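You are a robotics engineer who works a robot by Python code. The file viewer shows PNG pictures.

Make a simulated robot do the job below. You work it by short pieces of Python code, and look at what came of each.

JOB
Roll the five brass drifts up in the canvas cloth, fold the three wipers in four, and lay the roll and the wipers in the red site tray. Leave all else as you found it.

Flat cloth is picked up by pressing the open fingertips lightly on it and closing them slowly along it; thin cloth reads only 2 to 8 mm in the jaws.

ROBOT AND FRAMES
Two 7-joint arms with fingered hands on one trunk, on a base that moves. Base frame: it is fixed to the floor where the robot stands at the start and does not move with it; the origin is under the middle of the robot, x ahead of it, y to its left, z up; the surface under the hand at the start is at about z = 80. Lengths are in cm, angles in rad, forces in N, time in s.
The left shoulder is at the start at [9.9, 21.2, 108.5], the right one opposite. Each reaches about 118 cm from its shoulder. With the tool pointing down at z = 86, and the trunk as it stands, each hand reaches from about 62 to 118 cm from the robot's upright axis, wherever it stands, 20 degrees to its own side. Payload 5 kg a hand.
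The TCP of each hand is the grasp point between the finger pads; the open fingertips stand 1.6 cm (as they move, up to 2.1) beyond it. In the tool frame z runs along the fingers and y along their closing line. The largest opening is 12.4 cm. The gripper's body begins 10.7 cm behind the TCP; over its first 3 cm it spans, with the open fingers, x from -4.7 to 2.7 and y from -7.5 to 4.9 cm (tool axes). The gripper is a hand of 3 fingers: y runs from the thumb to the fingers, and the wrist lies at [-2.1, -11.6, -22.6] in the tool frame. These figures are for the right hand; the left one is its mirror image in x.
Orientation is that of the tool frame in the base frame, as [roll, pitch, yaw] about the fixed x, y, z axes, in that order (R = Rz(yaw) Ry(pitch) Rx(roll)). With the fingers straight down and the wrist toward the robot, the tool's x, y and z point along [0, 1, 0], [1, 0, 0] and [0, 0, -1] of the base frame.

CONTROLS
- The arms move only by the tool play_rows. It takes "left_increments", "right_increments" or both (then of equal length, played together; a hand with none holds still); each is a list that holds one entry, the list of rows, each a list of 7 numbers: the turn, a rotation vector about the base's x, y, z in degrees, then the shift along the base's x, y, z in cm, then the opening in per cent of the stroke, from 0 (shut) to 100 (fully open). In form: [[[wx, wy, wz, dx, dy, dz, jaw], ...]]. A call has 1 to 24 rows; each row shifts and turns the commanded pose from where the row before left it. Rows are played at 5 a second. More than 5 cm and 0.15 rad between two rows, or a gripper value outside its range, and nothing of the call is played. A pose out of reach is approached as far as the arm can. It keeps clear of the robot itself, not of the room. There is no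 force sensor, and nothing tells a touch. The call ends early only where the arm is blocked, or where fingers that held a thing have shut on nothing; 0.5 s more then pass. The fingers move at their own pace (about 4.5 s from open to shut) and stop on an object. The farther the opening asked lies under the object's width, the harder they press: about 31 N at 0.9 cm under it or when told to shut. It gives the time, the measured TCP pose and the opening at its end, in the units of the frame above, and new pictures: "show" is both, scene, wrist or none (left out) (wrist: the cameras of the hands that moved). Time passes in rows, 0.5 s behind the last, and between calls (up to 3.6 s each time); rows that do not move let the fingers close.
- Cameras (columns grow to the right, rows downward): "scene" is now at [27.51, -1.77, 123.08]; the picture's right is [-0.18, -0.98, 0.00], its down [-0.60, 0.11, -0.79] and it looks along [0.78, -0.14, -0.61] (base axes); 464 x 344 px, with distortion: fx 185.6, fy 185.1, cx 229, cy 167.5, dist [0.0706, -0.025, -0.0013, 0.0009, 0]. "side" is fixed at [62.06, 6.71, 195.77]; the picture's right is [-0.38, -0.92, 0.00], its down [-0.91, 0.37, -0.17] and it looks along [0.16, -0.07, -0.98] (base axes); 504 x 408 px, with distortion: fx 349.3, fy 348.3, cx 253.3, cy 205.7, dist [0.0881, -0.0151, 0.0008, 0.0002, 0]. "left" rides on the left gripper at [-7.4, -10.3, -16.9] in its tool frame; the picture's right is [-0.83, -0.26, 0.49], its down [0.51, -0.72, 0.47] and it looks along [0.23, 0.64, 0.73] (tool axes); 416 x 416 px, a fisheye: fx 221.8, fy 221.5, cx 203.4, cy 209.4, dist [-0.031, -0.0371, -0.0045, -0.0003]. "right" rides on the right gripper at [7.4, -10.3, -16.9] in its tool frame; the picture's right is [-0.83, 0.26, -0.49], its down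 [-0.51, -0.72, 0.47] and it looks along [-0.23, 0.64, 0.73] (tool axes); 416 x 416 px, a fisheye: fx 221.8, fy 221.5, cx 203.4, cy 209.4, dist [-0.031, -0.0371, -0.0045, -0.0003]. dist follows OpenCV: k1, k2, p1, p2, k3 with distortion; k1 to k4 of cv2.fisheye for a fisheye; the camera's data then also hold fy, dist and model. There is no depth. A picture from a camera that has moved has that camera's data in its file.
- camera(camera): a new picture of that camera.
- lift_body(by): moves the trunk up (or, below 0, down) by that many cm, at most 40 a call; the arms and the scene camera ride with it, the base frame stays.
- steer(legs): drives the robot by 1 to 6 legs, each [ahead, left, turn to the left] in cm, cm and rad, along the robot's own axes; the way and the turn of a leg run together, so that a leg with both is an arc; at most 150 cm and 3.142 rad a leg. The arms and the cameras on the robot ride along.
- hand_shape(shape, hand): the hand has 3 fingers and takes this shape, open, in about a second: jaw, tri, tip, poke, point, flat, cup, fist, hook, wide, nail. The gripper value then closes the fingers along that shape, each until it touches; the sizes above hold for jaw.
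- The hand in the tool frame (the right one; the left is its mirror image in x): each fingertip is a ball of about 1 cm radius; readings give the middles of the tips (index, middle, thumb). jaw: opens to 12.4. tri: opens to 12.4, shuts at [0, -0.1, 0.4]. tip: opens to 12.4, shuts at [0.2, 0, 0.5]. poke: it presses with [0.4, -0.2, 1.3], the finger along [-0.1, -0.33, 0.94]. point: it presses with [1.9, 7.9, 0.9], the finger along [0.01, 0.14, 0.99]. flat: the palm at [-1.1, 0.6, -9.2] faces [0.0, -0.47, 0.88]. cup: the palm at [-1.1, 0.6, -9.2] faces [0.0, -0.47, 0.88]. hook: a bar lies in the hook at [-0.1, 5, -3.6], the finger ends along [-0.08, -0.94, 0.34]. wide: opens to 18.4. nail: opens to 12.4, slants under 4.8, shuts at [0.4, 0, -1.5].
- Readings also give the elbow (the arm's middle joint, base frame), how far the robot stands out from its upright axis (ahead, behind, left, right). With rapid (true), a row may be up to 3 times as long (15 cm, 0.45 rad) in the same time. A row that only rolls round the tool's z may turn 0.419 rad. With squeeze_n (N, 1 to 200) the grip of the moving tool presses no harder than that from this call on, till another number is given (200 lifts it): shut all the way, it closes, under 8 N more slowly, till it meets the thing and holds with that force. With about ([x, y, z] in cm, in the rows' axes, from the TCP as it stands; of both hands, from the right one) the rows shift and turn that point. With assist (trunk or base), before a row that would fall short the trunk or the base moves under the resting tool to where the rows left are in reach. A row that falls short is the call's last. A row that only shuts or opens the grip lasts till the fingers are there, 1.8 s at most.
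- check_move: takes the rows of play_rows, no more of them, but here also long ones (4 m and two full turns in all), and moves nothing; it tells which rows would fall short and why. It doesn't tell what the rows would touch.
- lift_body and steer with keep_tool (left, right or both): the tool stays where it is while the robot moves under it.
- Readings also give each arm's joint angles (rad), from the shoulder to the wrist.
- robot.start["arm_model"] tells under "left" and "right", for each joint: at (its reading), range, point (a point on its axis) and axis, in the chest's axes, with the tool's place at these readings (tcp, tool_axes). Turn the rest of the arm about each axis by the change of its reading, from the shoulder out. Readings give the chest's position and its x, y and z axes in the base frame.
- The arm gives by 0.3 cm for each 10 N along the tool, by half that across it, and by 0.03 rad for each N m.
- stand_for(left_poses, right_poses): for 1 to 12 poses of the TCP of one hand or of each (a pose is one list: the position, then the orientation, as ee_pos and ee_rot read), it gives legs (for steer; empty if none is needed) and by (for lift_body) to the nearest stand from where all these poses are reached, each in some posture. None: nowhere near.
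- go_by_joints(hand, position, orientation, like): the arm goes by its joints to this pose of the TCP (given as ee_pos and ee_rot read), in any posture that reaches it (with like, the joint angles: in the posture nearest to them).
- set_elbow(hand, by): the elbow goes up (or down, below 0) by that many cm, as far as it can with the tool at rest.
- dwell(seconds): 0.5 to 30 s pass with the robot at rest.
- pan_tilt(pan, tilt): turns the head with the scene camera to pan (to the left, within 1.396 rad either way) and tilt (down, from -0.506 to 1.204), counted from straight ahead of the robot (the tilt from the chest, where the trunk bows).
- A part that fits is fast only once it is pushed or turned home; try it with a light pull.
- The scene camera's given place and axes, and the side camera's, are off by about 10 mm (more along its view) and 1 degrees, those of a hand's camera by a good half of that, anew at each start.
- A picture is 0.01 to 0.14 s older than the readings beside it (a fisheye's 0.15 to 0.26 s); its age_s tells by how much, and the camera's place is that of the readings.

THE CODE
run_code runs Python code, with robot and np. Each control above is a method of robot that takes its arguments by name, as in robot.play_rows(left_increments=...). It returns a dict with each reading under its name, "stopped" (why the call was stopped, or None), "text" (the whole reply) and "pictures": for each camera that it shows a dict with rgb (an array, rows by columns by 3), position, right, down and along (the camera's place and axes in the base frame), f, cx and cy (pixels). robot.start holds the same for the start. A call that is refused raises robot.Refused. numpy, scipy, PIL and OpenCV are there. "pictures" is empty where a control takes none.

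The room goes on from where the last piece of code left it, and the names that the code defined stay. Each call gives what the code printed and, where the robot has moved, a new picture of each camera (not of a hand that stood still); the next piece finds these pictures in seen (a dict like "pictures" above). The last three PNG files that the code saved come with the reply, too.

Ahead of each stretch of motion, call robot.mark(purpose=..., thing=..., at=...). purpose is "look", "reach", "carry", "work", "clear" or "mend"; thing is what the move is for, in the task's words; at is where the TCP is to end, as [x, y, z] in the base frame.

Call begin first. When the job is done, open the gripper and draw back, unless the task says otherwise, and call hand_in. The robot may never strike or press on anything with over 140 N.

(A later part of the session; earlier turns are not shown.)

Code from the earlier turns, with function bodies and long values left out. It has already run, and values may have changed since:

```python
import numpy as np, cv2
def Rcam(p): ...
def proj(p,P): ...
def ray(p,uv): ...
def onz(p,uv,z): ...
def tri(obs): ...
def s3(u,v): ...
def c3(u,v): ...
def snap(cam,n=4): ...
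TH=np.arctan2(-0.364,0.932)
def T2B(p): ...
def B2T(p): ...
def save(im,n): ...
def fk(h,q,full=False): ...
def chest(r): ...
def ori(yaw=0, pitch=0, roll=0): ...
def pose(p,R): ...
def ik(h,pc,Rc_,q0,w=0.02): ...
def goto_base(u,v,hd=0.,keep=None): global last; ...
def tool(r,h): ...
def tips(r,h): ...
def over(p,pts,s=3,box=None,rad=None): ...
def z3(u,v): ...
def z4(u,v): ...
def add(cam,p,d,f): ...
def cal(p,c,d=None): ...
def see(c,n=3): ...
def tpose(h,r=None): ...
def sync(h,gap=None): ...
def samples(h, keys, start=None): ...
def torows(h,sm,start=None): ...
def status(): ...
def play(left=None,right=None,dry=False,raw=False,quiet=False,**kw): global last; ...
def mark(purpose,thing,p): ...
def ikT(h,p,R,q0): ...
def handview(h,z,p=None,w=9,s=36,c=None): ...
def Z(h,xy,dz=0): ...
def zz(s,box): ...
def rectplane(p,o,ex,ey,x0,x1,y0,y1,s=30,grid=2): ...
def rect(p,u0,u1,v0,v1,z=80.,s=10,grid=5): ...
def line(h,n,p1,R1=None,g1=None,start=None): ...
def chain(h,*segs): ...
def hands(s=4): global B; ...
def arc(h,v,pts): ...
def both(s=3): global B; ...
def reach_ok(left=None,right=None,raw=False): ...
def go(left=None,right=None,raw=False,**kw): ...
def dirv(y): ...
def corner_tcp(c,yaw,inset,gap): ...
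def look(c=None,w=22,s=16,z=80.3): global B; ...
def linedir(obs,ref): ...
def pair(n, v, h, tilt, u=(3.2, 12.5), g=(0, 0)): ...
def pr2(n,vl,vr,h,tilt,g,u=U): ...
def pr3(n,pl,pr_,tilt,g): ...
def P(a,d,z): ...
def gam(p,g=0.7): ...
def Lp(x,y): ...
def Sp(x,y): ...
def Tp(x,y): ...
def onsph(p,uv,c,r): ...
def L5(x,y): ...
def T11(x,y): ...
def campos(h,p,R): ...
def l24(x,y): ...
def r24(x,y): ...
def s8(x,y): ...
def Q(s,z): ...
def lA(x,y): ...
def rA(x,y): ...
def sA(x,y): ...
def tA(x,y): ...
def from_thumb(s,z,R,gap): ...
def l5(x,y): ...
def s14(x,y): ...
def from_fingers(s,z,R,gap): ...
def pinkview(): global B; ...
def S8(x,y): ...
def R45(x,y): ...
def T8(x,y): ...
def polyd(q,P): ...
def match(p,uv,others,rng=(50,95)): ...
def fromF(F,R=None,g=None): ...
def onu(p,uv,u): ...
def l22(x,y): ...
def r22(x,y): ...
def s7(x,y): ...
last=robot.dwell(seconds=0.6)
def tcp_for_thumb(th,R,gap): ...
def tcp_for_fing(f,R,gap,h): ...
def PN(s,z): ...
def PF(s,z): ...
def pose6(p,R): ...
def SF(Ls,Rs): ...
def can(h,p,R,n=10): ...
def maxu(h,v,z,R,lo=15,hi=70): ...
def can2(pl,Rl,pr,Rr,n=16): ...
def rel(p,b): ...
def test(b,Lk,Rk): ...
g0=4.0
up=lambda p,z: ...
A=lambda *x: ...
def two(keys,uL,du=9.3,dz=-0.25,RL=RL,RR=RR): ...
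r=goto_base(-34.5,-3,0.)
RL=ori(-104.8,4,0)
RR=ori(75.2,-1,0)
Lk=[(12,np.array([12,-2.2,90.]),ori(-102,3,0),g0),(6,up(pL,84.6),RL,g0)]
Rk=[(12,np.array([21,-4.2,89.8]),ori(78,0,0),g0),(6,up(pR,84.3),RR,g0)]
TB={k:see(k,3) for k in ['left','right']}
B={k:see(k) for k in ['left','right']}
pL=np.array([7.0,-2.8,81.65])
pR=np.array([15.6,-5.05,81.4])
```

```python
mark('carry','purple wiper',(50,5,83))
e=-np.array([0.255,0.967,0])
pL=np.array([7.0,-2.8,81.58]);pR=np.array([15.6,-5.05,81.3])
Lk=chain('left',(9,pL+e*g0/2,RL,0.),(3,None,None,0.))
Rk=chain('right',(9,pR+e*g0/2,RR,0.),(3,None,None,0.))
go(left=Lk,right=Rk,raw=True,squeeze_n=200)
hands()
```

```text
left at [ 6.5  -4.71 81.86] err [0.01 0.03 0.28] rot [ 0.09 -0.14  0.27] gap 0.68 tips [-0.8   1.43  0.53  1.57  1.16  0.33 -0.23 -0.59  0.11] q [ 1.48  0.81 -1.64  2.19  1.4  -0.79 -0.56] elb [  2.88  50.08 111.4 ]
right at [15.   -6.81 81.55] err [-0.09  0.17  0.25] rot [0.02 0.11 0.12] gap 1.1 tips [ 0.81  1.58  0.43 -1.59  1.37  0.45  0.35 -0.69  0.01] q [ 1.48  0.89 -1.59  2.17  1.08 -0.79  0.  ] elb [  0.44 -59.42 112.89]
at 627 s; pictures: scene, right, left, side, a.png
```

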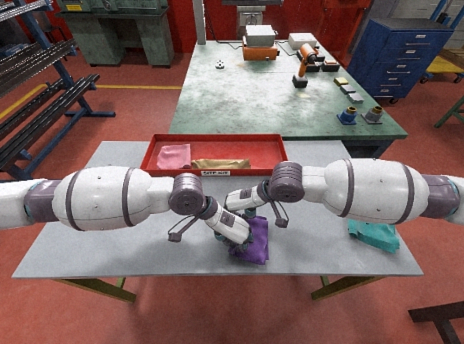

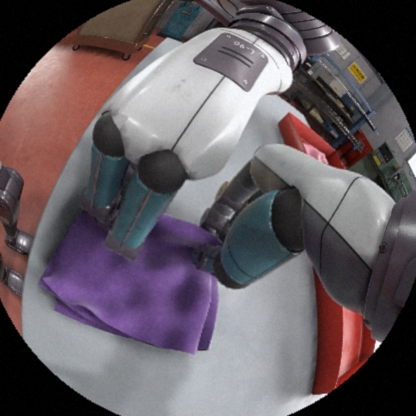

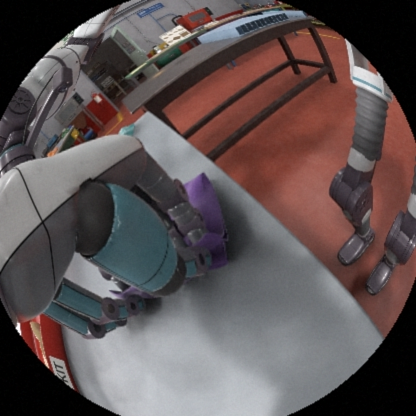

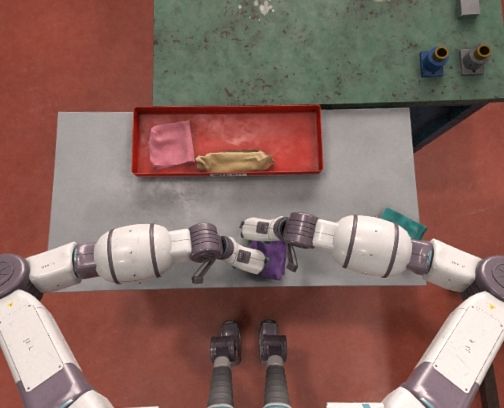

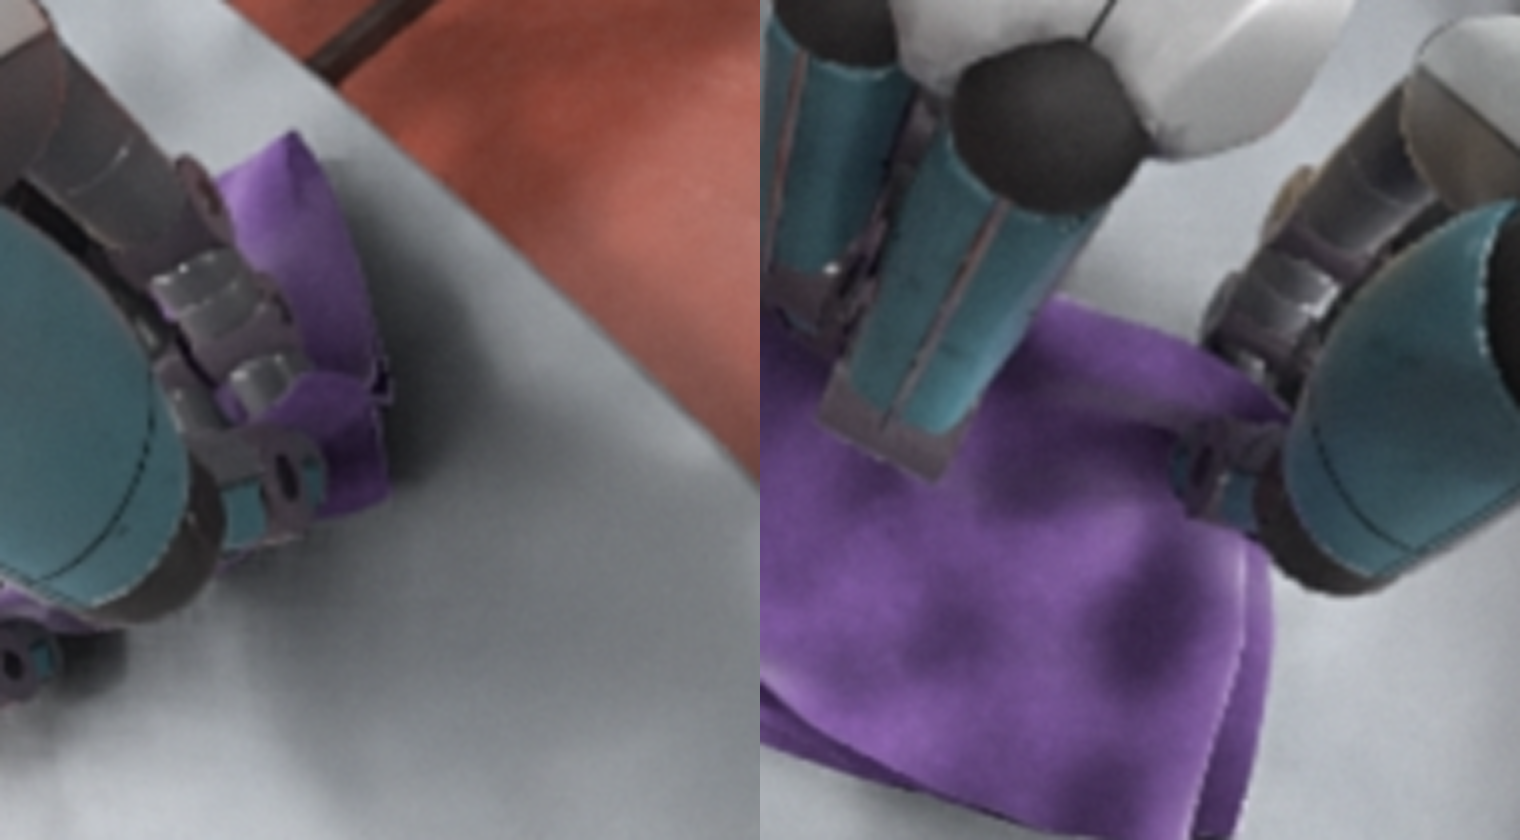

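```python
Lk=[(7,np.array([6.6,-5.6,87.5]),ori(-103,2,0),0.)]
Rk=[(7,np.array([15.3,-7.6,87.3]),ori(77,0,0),0.)]
go(left=Lk,right=Rk)
hands()
save(over(see('scene'),[],10,(200,200,290,280)),'b.png')
```

```text
left at [ 6.6  -5.55 87.54] err [0.   0.05 0.04] rot [-0.26  0.06  0.01] gap 0.55 tips [-1.22  1.29  0.47  1.57  1.16  0.33 -0.39 -0.59  0.11] q [ 1.56  0.8  -1.61  2.26  1.4  -0.86 -0.41] elb [  4.57  49.66 114.  ]
right at [15.32 -7.6  87.34] err [0.02 0.   0.04] rot [-0.01  0.12  0.09] gap 0.55 tips [ 1.03  1.45  0.53 -1.6   1.06  0.43  0.38 -0.68  0.08] q [ 1.56  0.94 -1.57  2.22  1.21 -0.82 -0.05] elb [  0.31 -60.75 116.11]
at 629 s; pictures: scene, right, left, side, a.png, b.png
```

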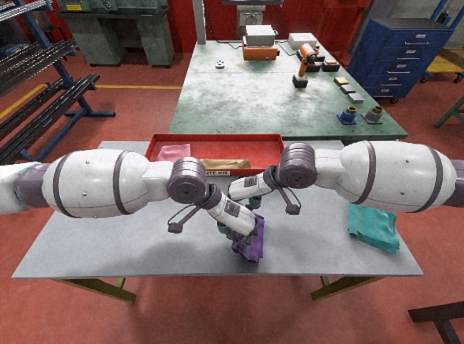

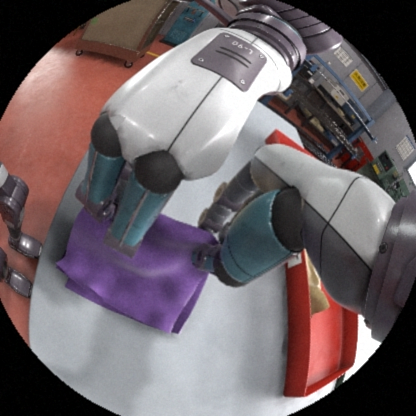

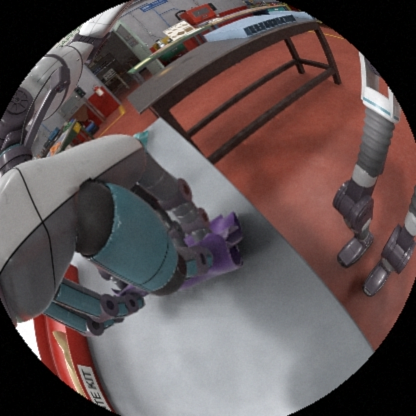

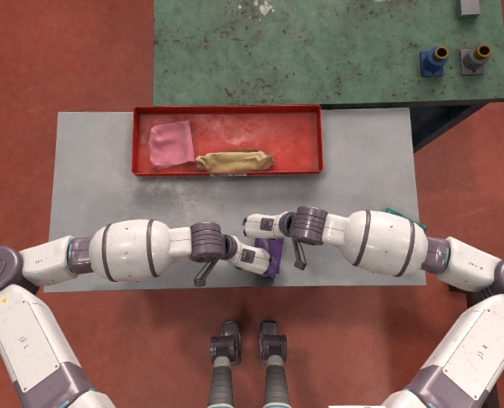

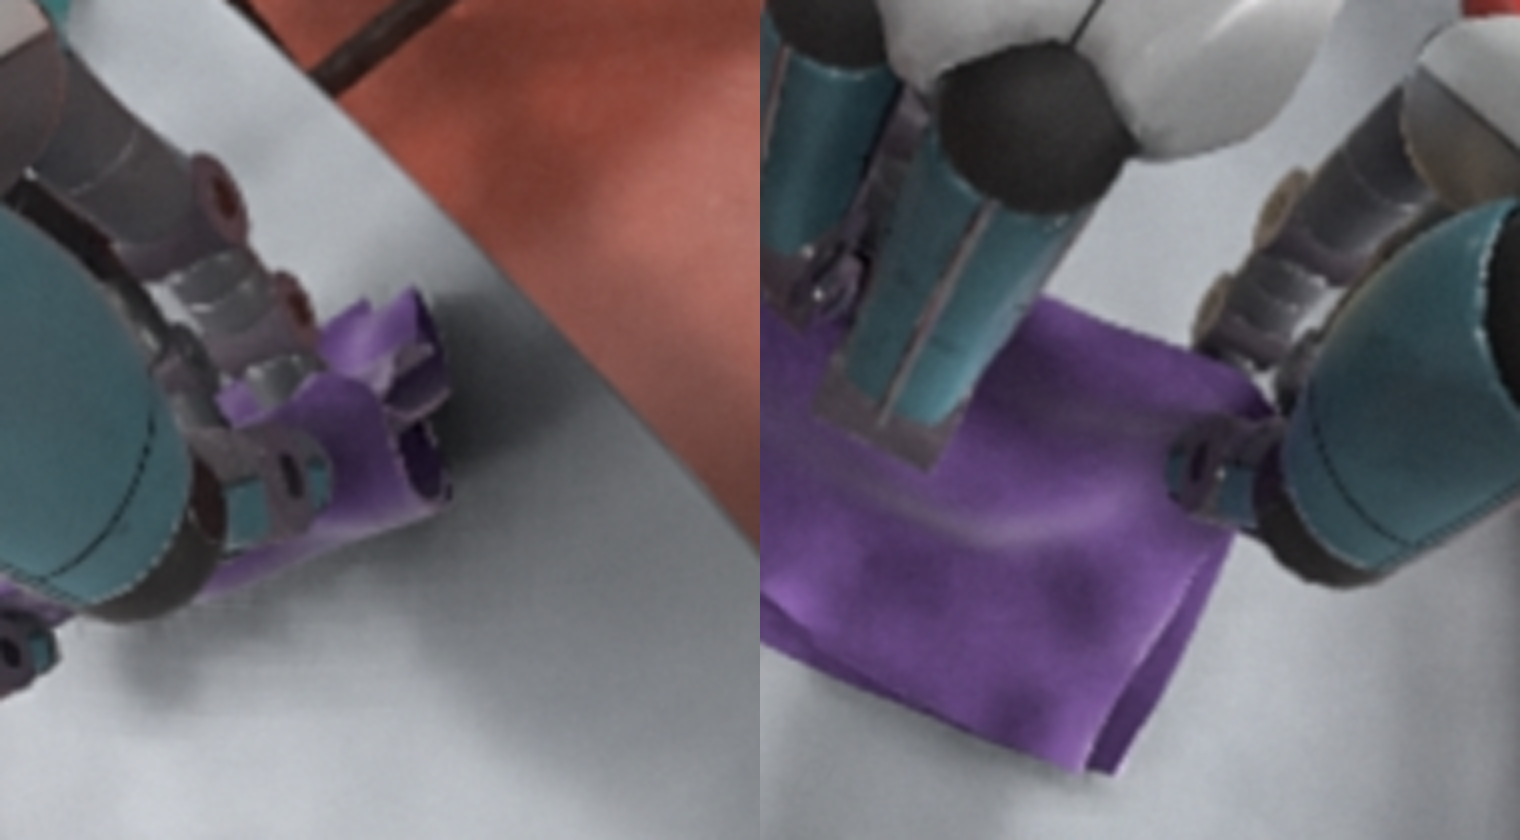

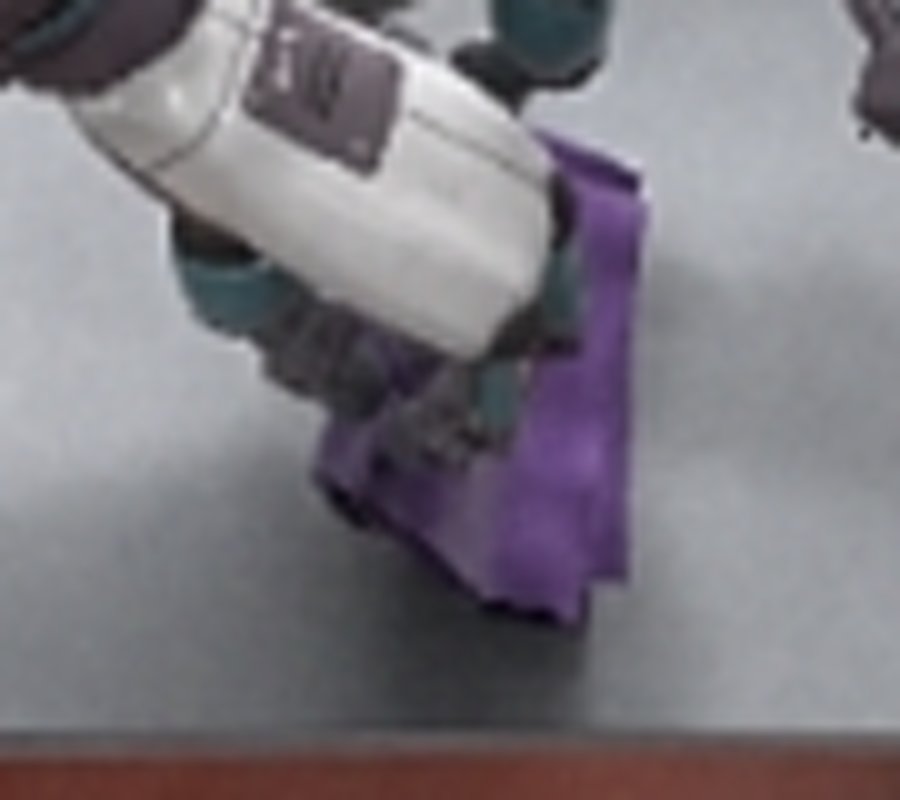

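```python
Lk=[(8,np.array([12,-10.0,97.5]),ori(-93,1,0),0.)]
Rk=[(8,np.array([21.0,-10.4,97.3]),ori(87,1,0),0.)]
go(left=Lk,right=Rk)
B={k:see(k,3) for k in ['left','right','scene']}
save(np.hstack([over(gam(B['left'],.7),[],4,(110,180,310,380)),over(gam(B['right'],.7),[],4,(60,160,260,360))]),'d.png')
save(over(gam(B['scene'],.7),[],9,(205,150,305,250)),'e.png')
```

```text
left at [12.09 -9.91 97.57] err [0.09 0.09 0.07] rot [-0.24 -0.1   0.27] gap 0.53 tips [-1.34  1.32  0.54  1.57  1.16  0.33 -0.39 -0.59  0.11] q [ 1.71  0.7  -1.5   2.23  1.42 -0.96 -0.12] elb [  9.23  45.9  118.51]
right at [ 20.98 -10.38  97.33] err [-0.02  0.02  0.03] rot [-0.23 -0.22  0.35] gap 0.02 tips [ 0.5   1.46  0.67 -1.62  0.55  0.31  0.29 -0.57  0.19] q [ 1.71  0.95 -1.46  2.11  1.66 -0.95 -0.46] elb [  1.26 -61.24 120.92]
at 633 s; pictures: scene, right, left, side, d.png, e.png
```

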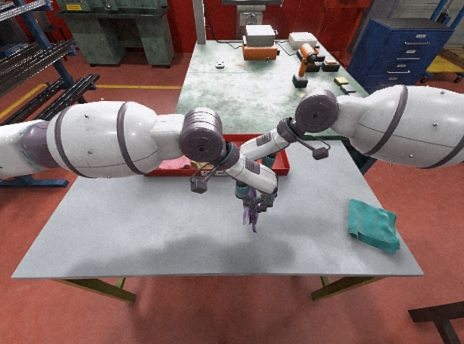

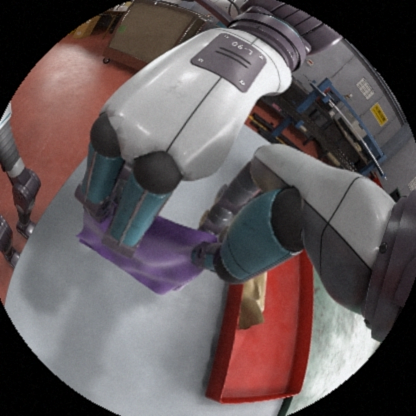

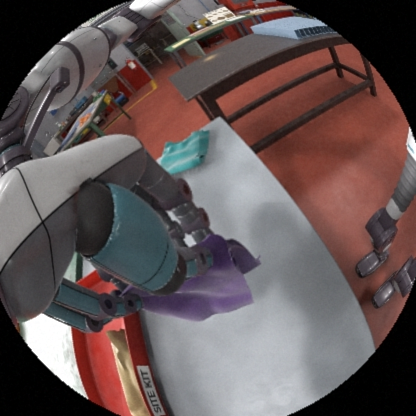

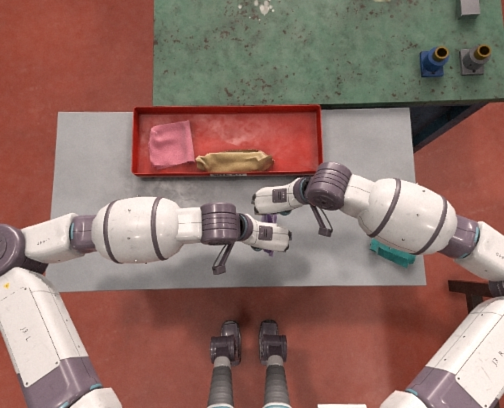

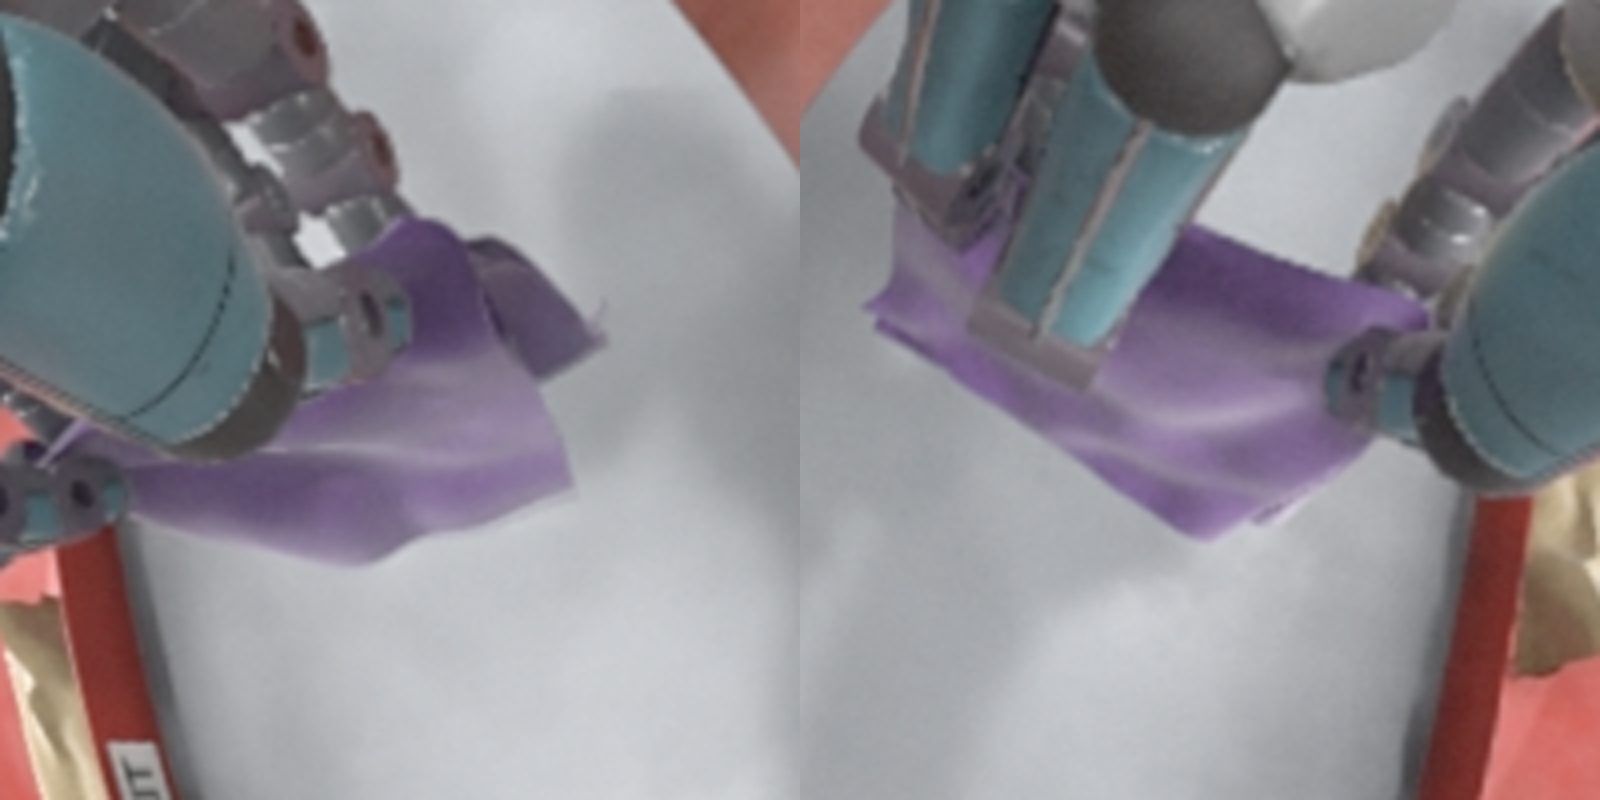

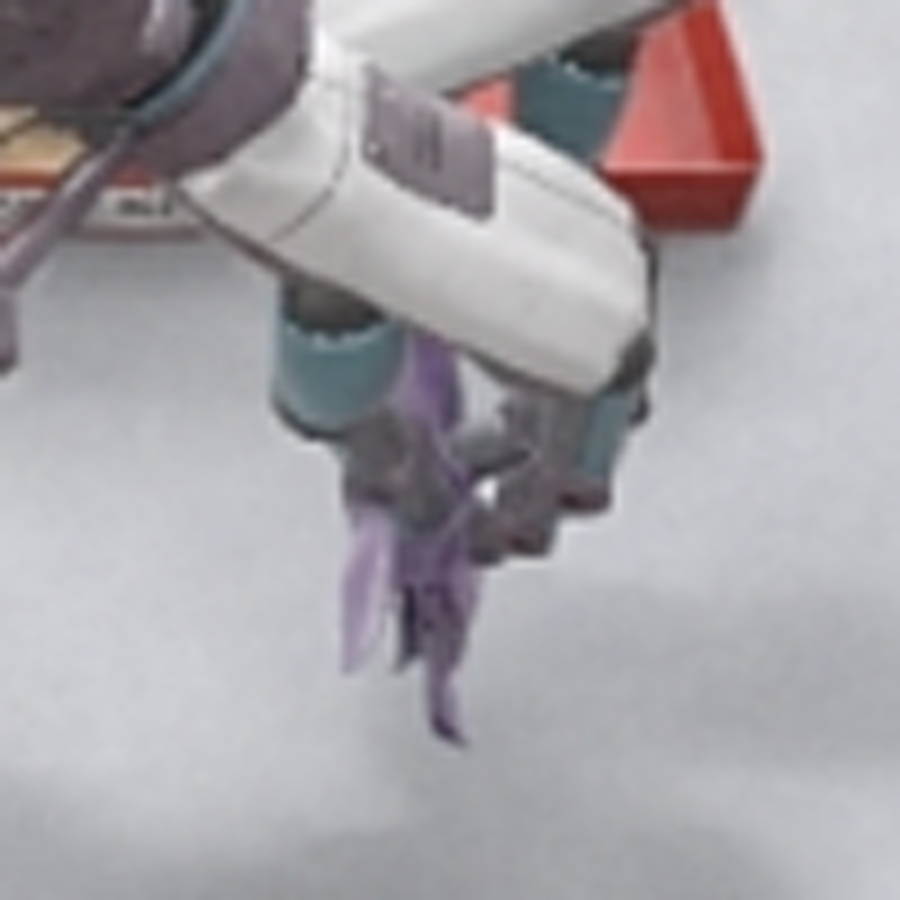

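```python
X,res=tri([(B['left'],A(254.3,302.5)),(B['scene'],A(243.7,224.7))]);print('lower leaf near',B2T(X).round(1),res)
X,res=tri([(B['left'],A(261.8,265.8)),(B['scene'],A(256.7,232.8))]);print('upper leaf near',B2T(X).round(1),res)
X,res=tri([(B['left'],A(261.8,265.8)),(B['right'],A(79,241.5))]);print('upper leaf near',B2T(X).round(1),res)
def onv(p,uv,v):
    r=ray(p,uv)[0];o=np.asarray(p['position']);ot=B2T(o);rt=B2T(o+r)-ot;return (ot+rt*(v-ot[1])/rt[1]).round(1)
for v in (-8,-9,-10,-11): print(v,'lower far',onv(B['left'],A(200,321.5),v),'upper far',onv(B['right'],A(162,295.5),v-2))
```

```text
lower leaf near [12.8 -8.1 81.5] [0.29 0.29]
upper leaf near [  9.2 -12.   83.4] [0.28 0.28]
upper leaf near [  8.5 -11.   85.6] [0.32 0.32]
-8 lower far [20.5 -8.  84.2] upper far [ 24.3 -10.   75.7]
-9 lower far [22.3 -9.  80.7] upper far [ 23.3 -11.   79.3]
-10 lower far [ 24.2 -10.   77.2] upper far [ 22.2 -12.   82.8]
-11 lower far [ 26.  -11.   73.6] upper far [ 21.2 -13.   86.4]
at 633 s; pictures: none, as the robot has not moved
```

```python
B={k:see(k,6) for k in ['left','right','scene']}
Xu,res=tri([(B['left'],A(261.8,265.8)),(B['right'],A(79,241.5))])
off=proj(B['scene'],Xu)[0]-np.array([256.7,232.8]);print(off)
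X,res=tri([(B['left'],A(254.3,302.5)),(B['scene'],A(243.7,224.7)+off)]);print('lower leaf near',B2T(X).round(1),res)
T_=np.vstack([tips(last,'left'),tips(last,'right')])
save(np.hstack([over(gam(B['scene'],.6),T_,14,(230,180,285,245)),over(gam(B['left'],.6),[],9.1,(185,225,285,325))]),'a.png')
```

```text
[-2.8   0.34]
lower leaf near [12.1 -7.3 83.5] [0.08 0.08]
at 633 s; pictures: a.png
```

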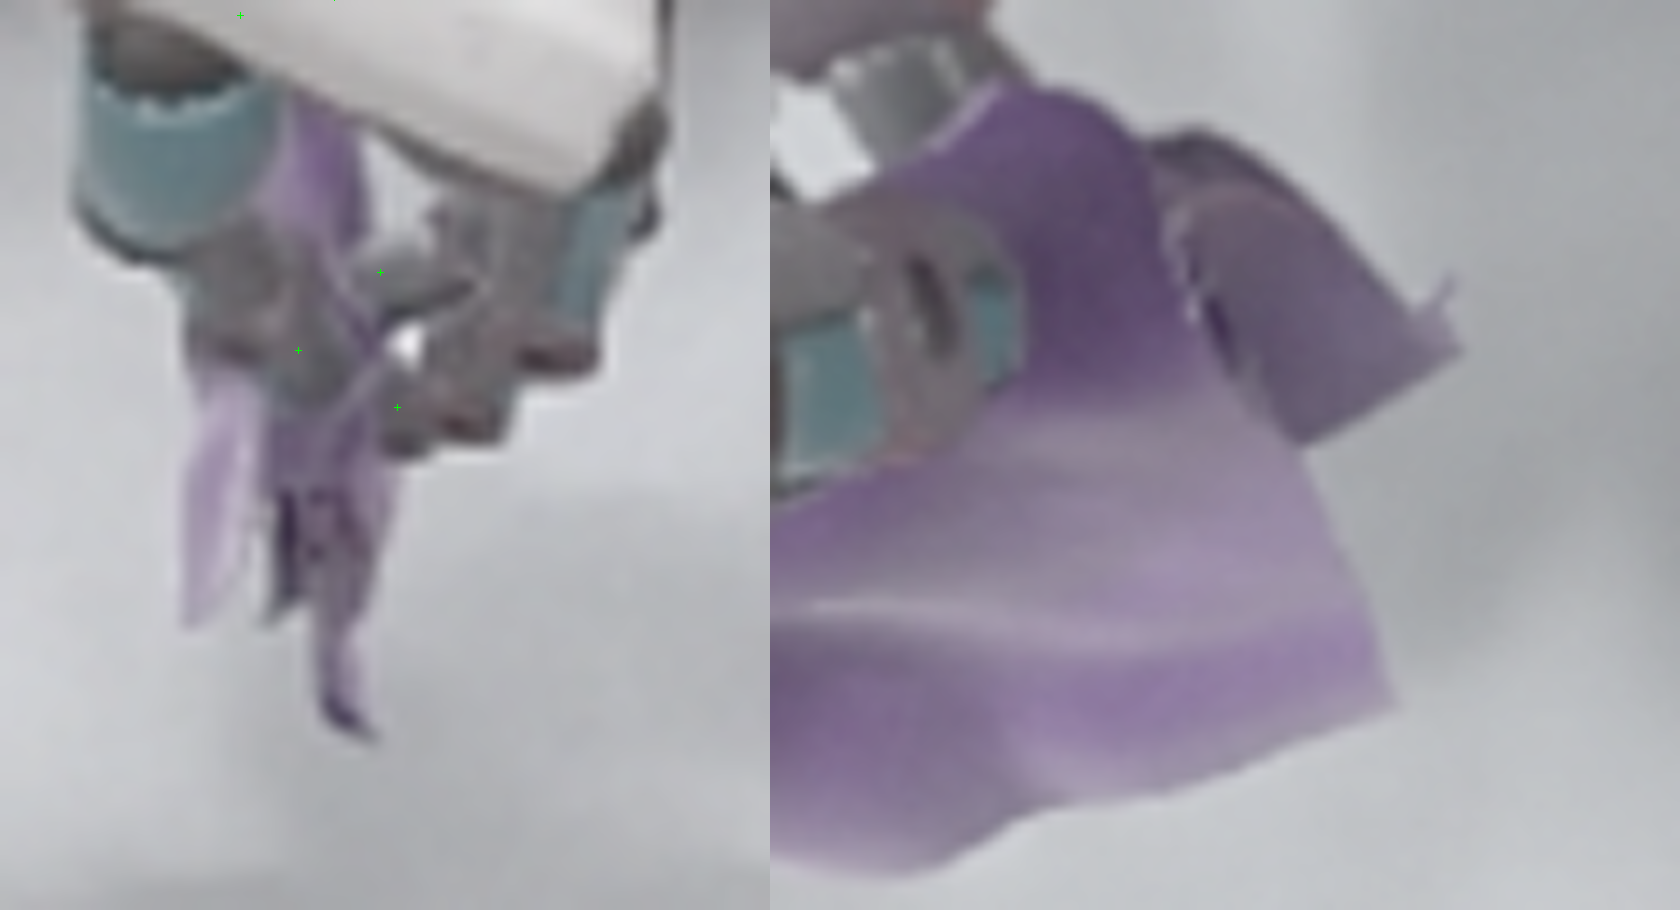

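```python
RL=ori(-90,1,0);RR=ori(90,1,0)
Lk,Rk=two([(6,-22,-15,100.3),(9,0,-23,100.0),(3,0,-22.3,96),(4,0,-18.5,93.6),(7,0,-10.5,90.3),(6,0,-3.5,87.6)],45.6,du=8.7,dz=-0.2,RL=RL,RR=RR)
play(left=Lk,right=Rk,dry=True)
go(left=Lk,right=Rk)
B={k:see(k,3) for k in ['left','right','scene','side']}
save(np.hstack([over(gam(B['left'],.7),[],4,(110,130,330,360)),over(gam(B['right'],.7),[],4,(20,170,260,400))]),'d.png')
save(over(gam(B['scene'],.7),[],10,(190,105,295,185)),'e.png')
```

```text
left 35 rows, max step 3.47 0.009
right 35 rows, max step 3.47 0.009
every row is in reach
left fingertips at the last pose, as now bent (base frame): [[98.0, -6.4, 87.1], [100.7, -7.3, 87.2], [99.6, -5.0, 87.5]]
right fingertips at the last pose, as now bent (base frame): [[107.7, -7.1, 86.8], [109.5, -9.0, 87.2], [107.3, -9.3, 87.2]]
left at [45.59 -3.54 87.53] err [-0.01 -0.04 -0.07] rot [-0.07  0.   -0.15] gap 0.53 tips [-1.34  1.32  0.54  1.57  1.16  0.33 -0.39 -0.59  0.11] q [ 1.61  0.46 -1.36  1.24  1.79 -1.08 -0.97] elb [ 13.32  36.25 113.6 ]
right at [54.34 -3.47 87.34] err [ 0.04  0.03 -0.06] rot [-0.34 -0.29 -0.24] gap 0.0 tips [ 0.81  1.48  0.69 -1.57  0.41  0.19  0.42 -0.63  0.09] q [ 1.69  0.29 -1.41  0.82  1.93 -1.15 -1.21] elb [ 16.8  -34.44 116.1 ]
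at 641 s; pictures: scene, right, left, side, d.png, e.png
```

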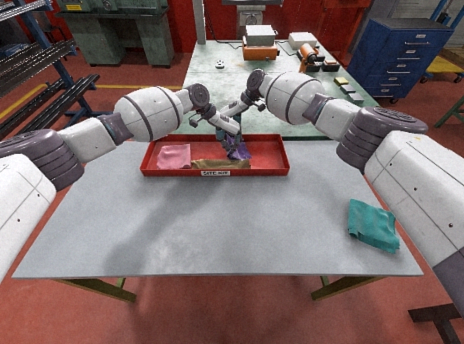

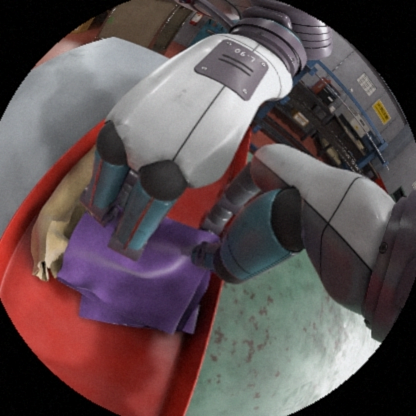

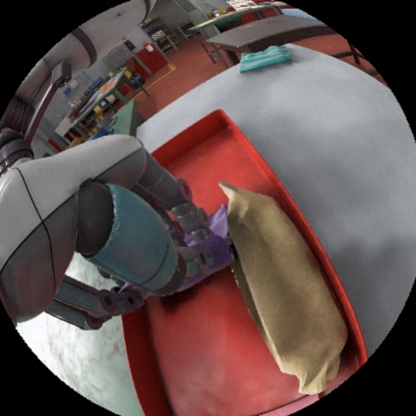

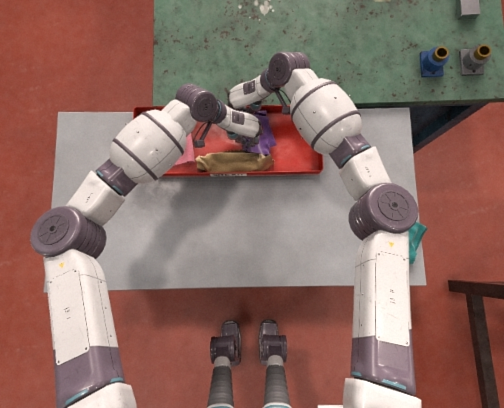

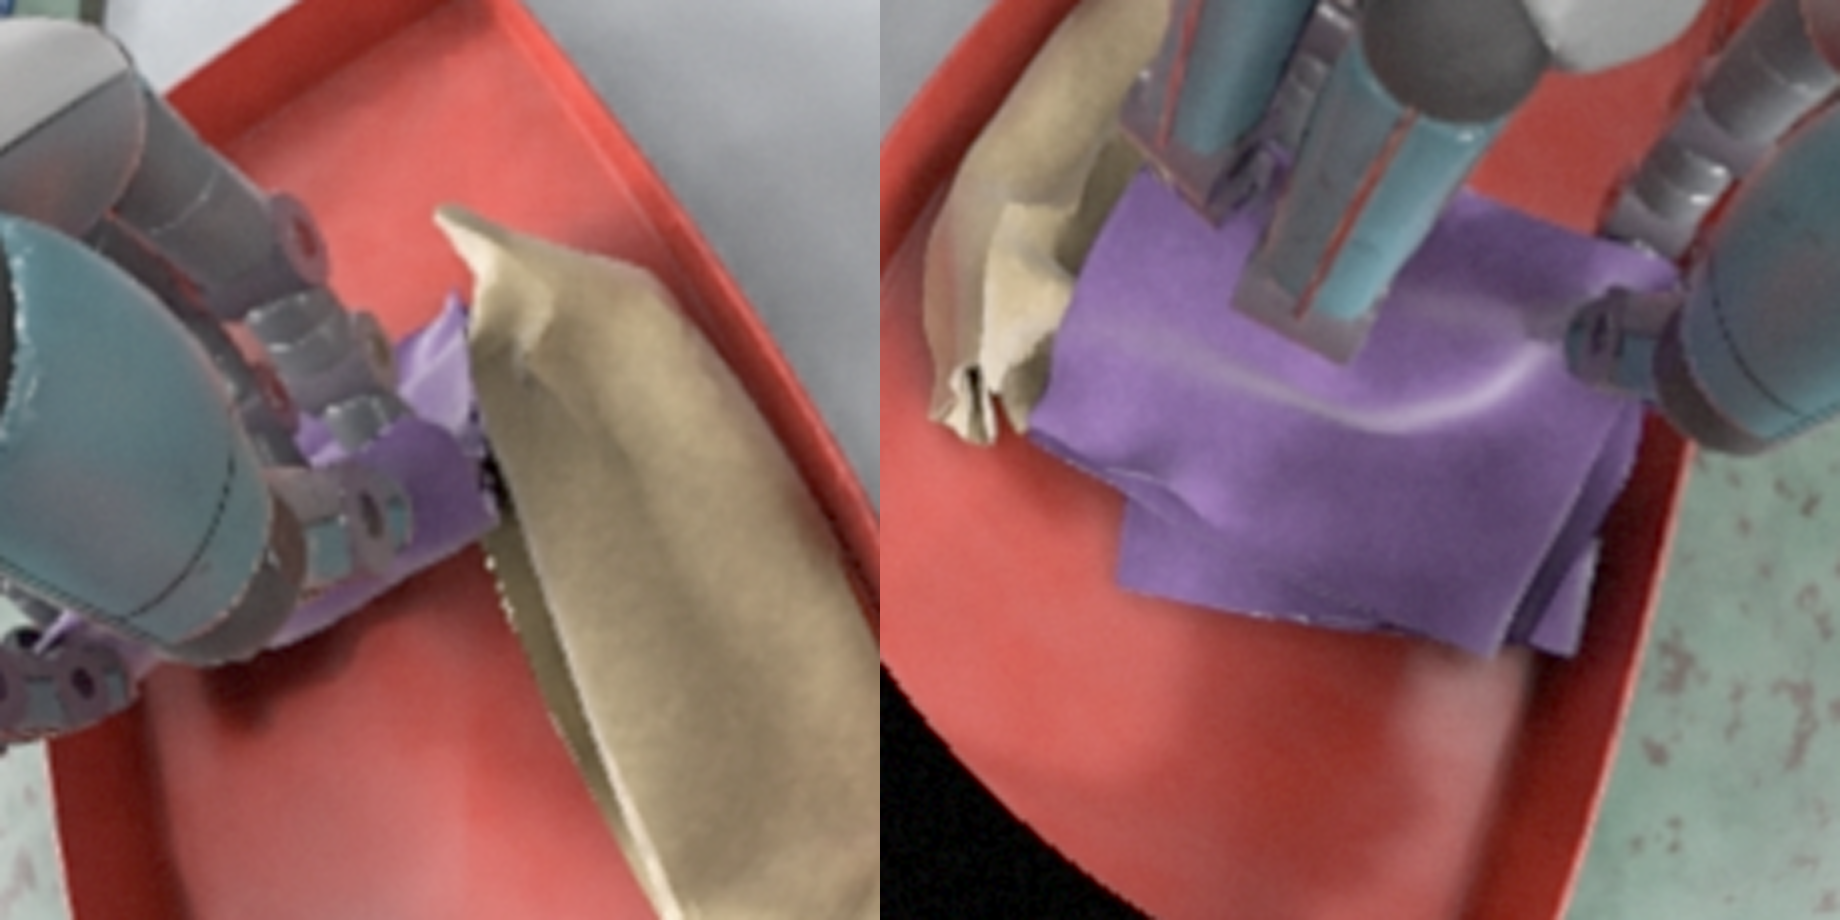

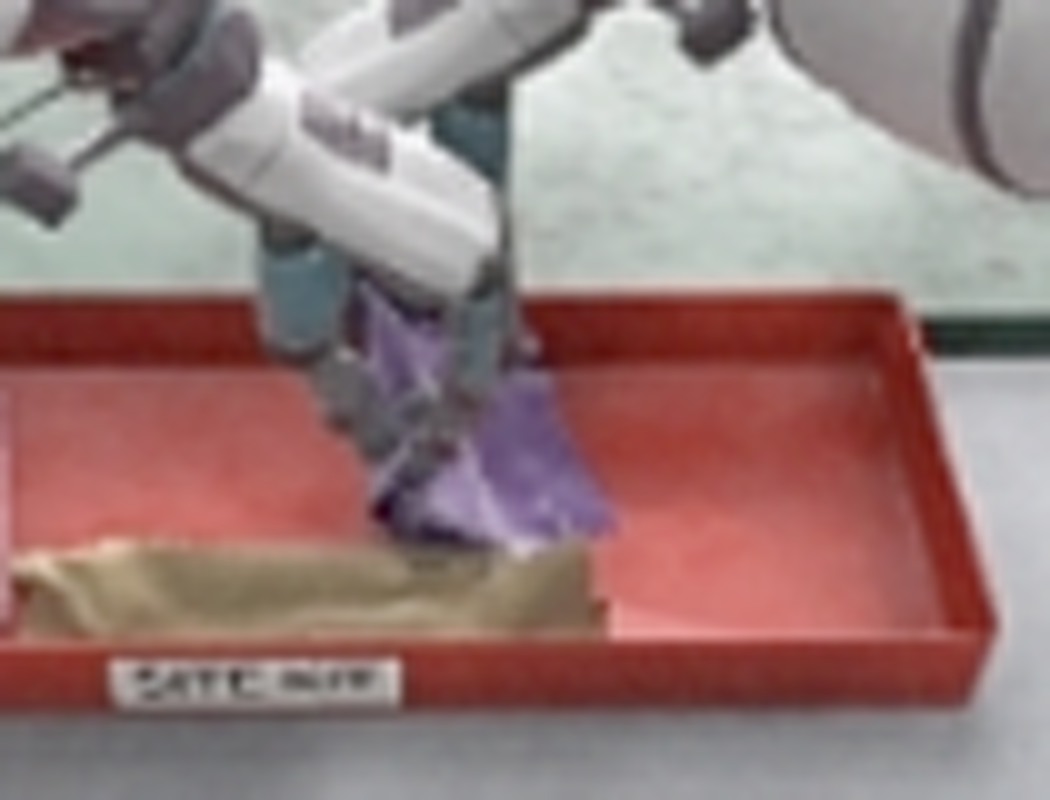

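```python
Lk=[(7,np.array([45.8,3.5,85.6]),ori(-90,12,0),0.),(5,np.array([45.8,6.3,83.7]),ori(-90,20,0),0.)]
Rk=[(7,np.array([54.3,4.0,85.2]),ori(90,-11,0),0.),(5,np.array([54.3,7.3,83.2]),ori(90,-20,0),0.)]
go(left=Lk,right=Rk)
B={k:see(k,3) for k in ['left','right','scene','side']}
save(np.hstack([over(gam(B['left'],.7),[],4,(110,130,330,360)),over(gam(B['right'],.7),[],4,(20,170,260,400))]),'a.png')
save(np.hstack([rect(gam(B['right'],.7),36,62,-12,14,z=81,s=28,grid=2),over(gam(B['scene'],.7),[],9.1,(170,105,270,185))]),'b.png')
```

```text
left at [45.79  6.4  83.71] err [-0.01  0.1   0.01] rot [ 0.2  -0.   -0.04] gap 0.53 tips [-1.34  1.32  0.54  1.57  1.16  0.33 -0.38 -0.54  0.1 ] q [ 1.4   0.58 -1.12  1.13  2.08 -1.13 -1.4 ] elb [  7.45  41.67 107.3 ]
right at [54.33  7.36 83.27] err [0.03 0.06 0.07] rot [-0.43  0.   -0.13] gap 0.0 tips [ 0.81  1.48  0.69 -1.57  0.41  0.19  0.42 -0.63  0.09] q [ 1.74 -0.15 -1.57  0.35  1.72 -1.23 -1.13] elb [ 17.07 -13.73 117.8 ]
at 647 s; pictures: scene, right, left, side, a.png, b.png
```

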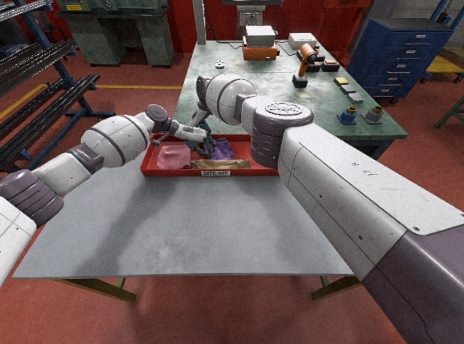

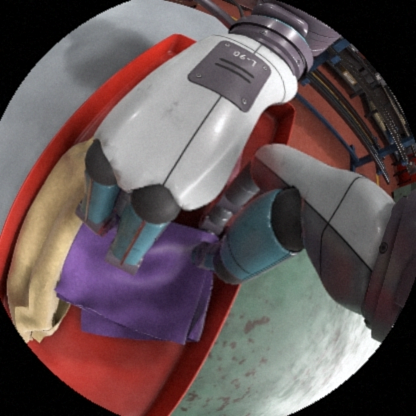

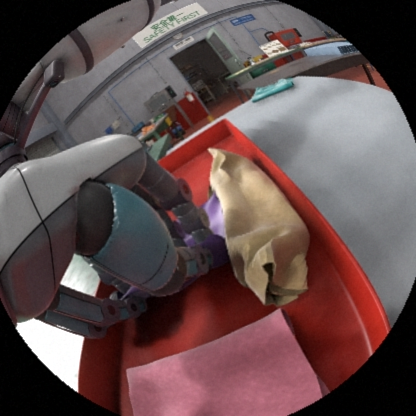

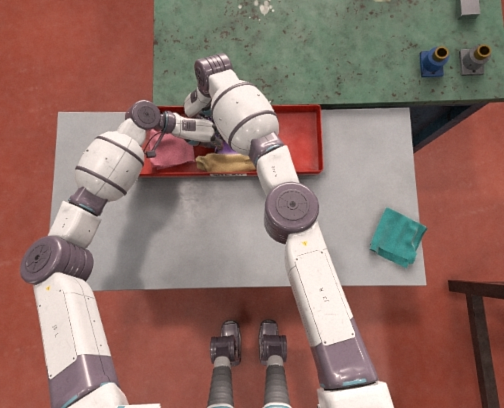

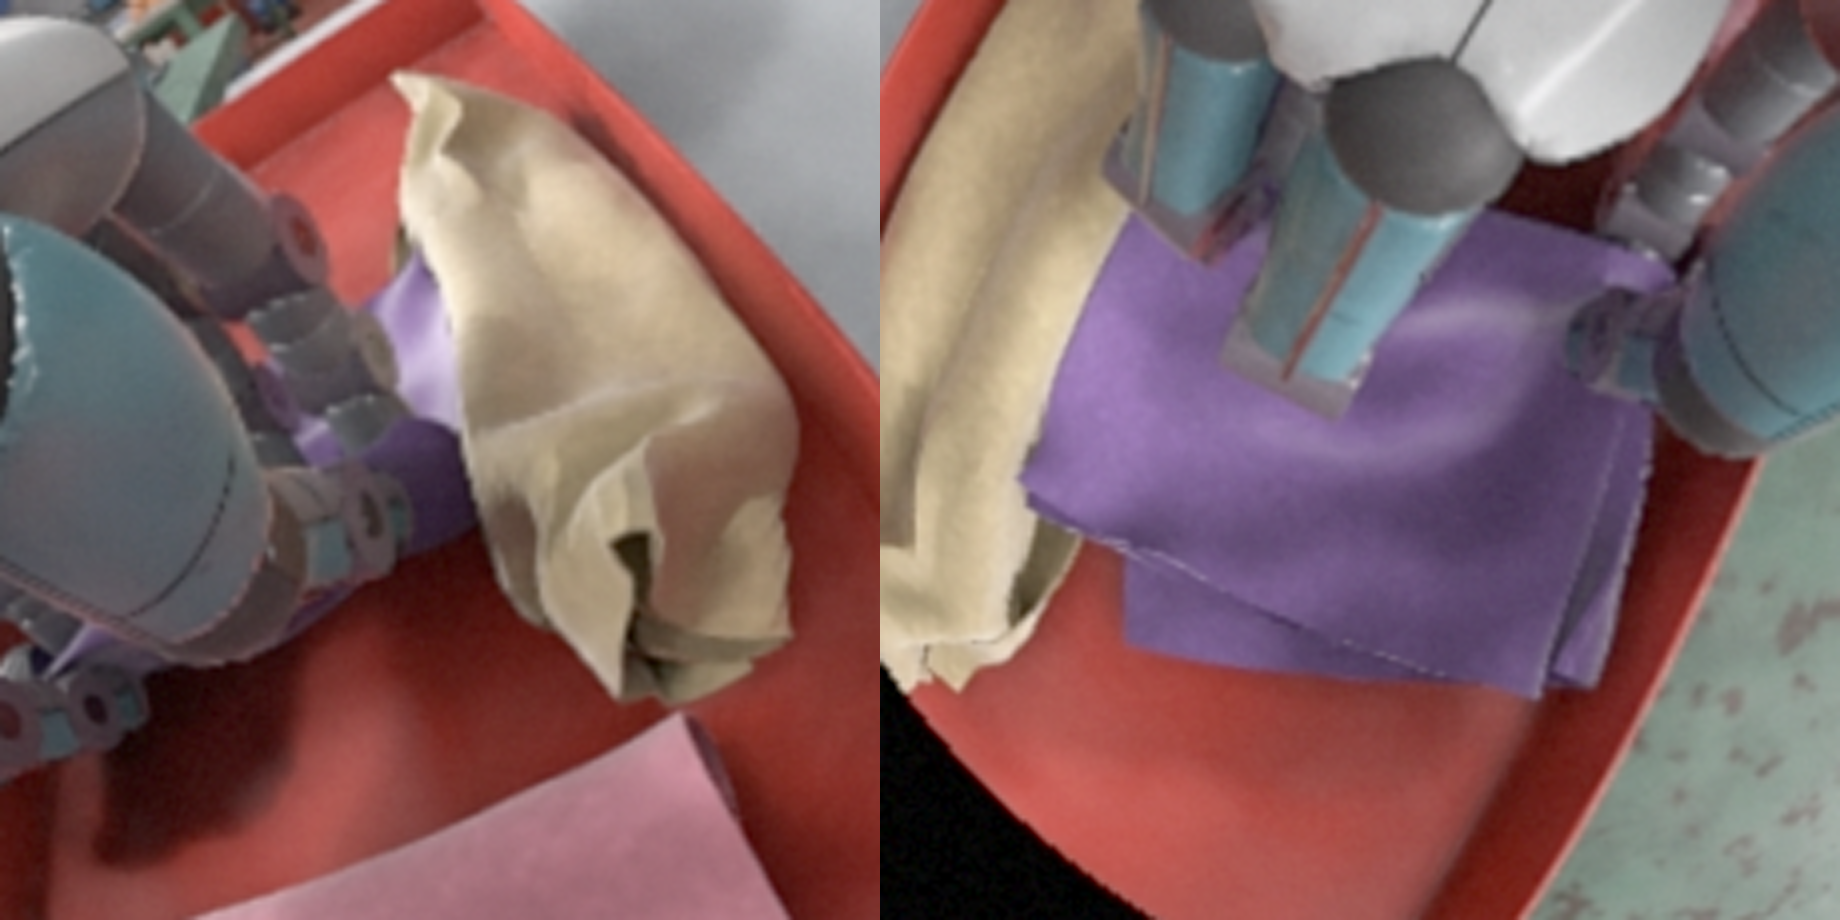

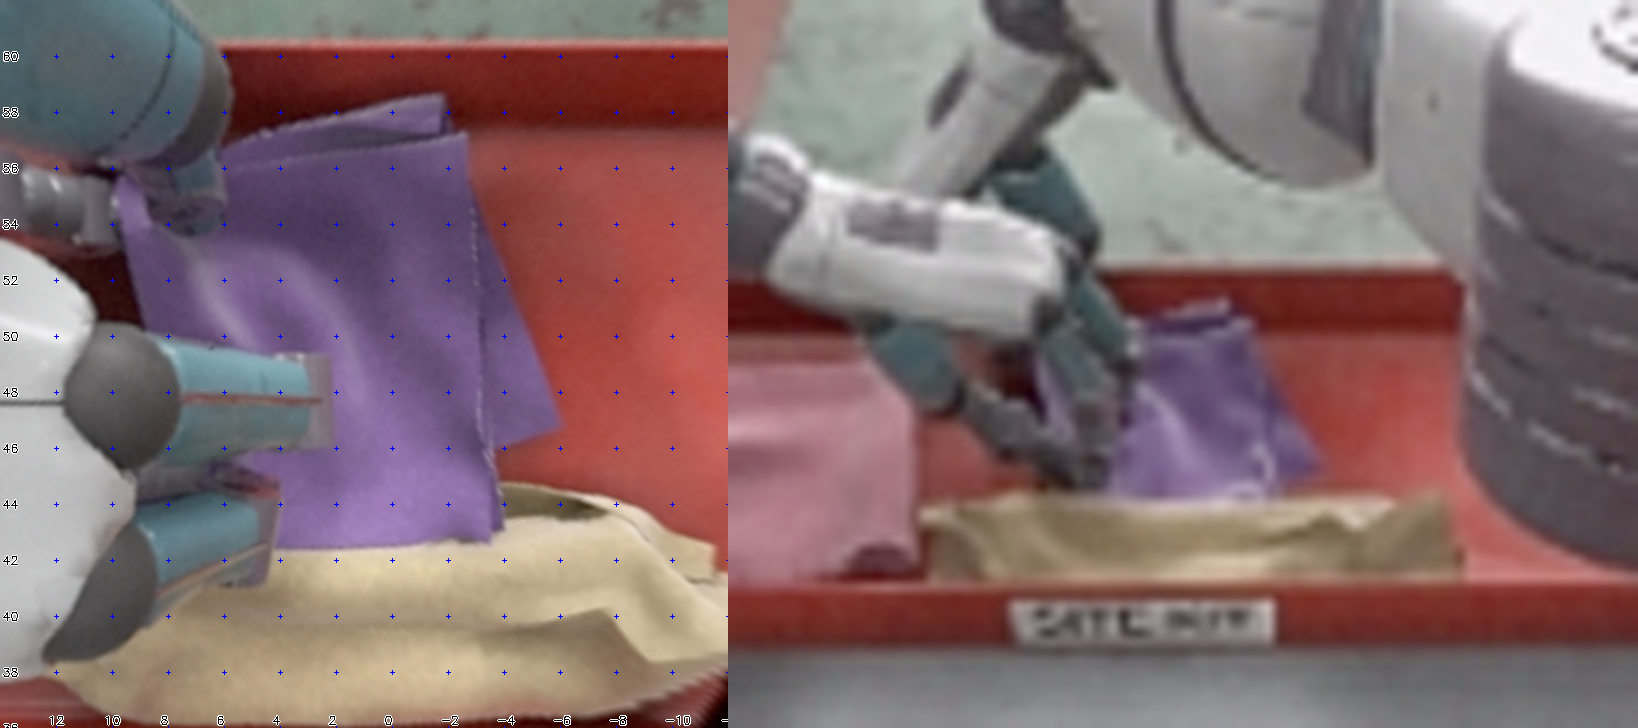

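```python
Lk=[(6,np.array([45.6,4.2,83.6]),ori(-80,20,0),0.)]
Rk=[(6,np.array([53.9,7.2,83.2]),ori(97,-19,0),0.)]
go(left=Lk,right=Rk)
B={k:see(k,3) for k in ['left','right','scene','side']}
save(np.hstack([over(gam(B['left'],.7),[],4,(110,130,330,360)),over(gam(B['right'],.7),[],4,(20,170,260,400))]),'d.png')
save(np.hstack([rect(gam(B['right'],.7),36,62,-12,14,z=81,s=28,grid=2),over(gam(B['scene'],.7),[],9.1,(170,105,270,185))]),'e.png')
```

```text
left at [45.6   4.29 83.65] err [0.   0.09 0.05] rot [-0.28 -0.22 -0.01] gap 0.53 tips [-1.34  1.32  0.54  1.57  1.16  0.33 -0.31 -0.39  0.05] q [ 1.37  0.64 -1.15  1.28  2.02 -0.9  -1.22] elb [  5.66  43.77 106.9 ]
right at [53.9   7.29 83.22] err [0.   0.09 0.02] rot [-0.36 -0.33  0.15] gap 0.0 tips [ 0.81  1.48  0.69 -1.57  0.41  0.19  0.42 -0.63  0.09] q [ 1.73 -0.13 -1.55  0.38  1.73 -1.26 -1.25] elb [ 17.13 -14.46 117.61]
at 648 s; pictures: scene, right, left, side, d.png, e.png
```

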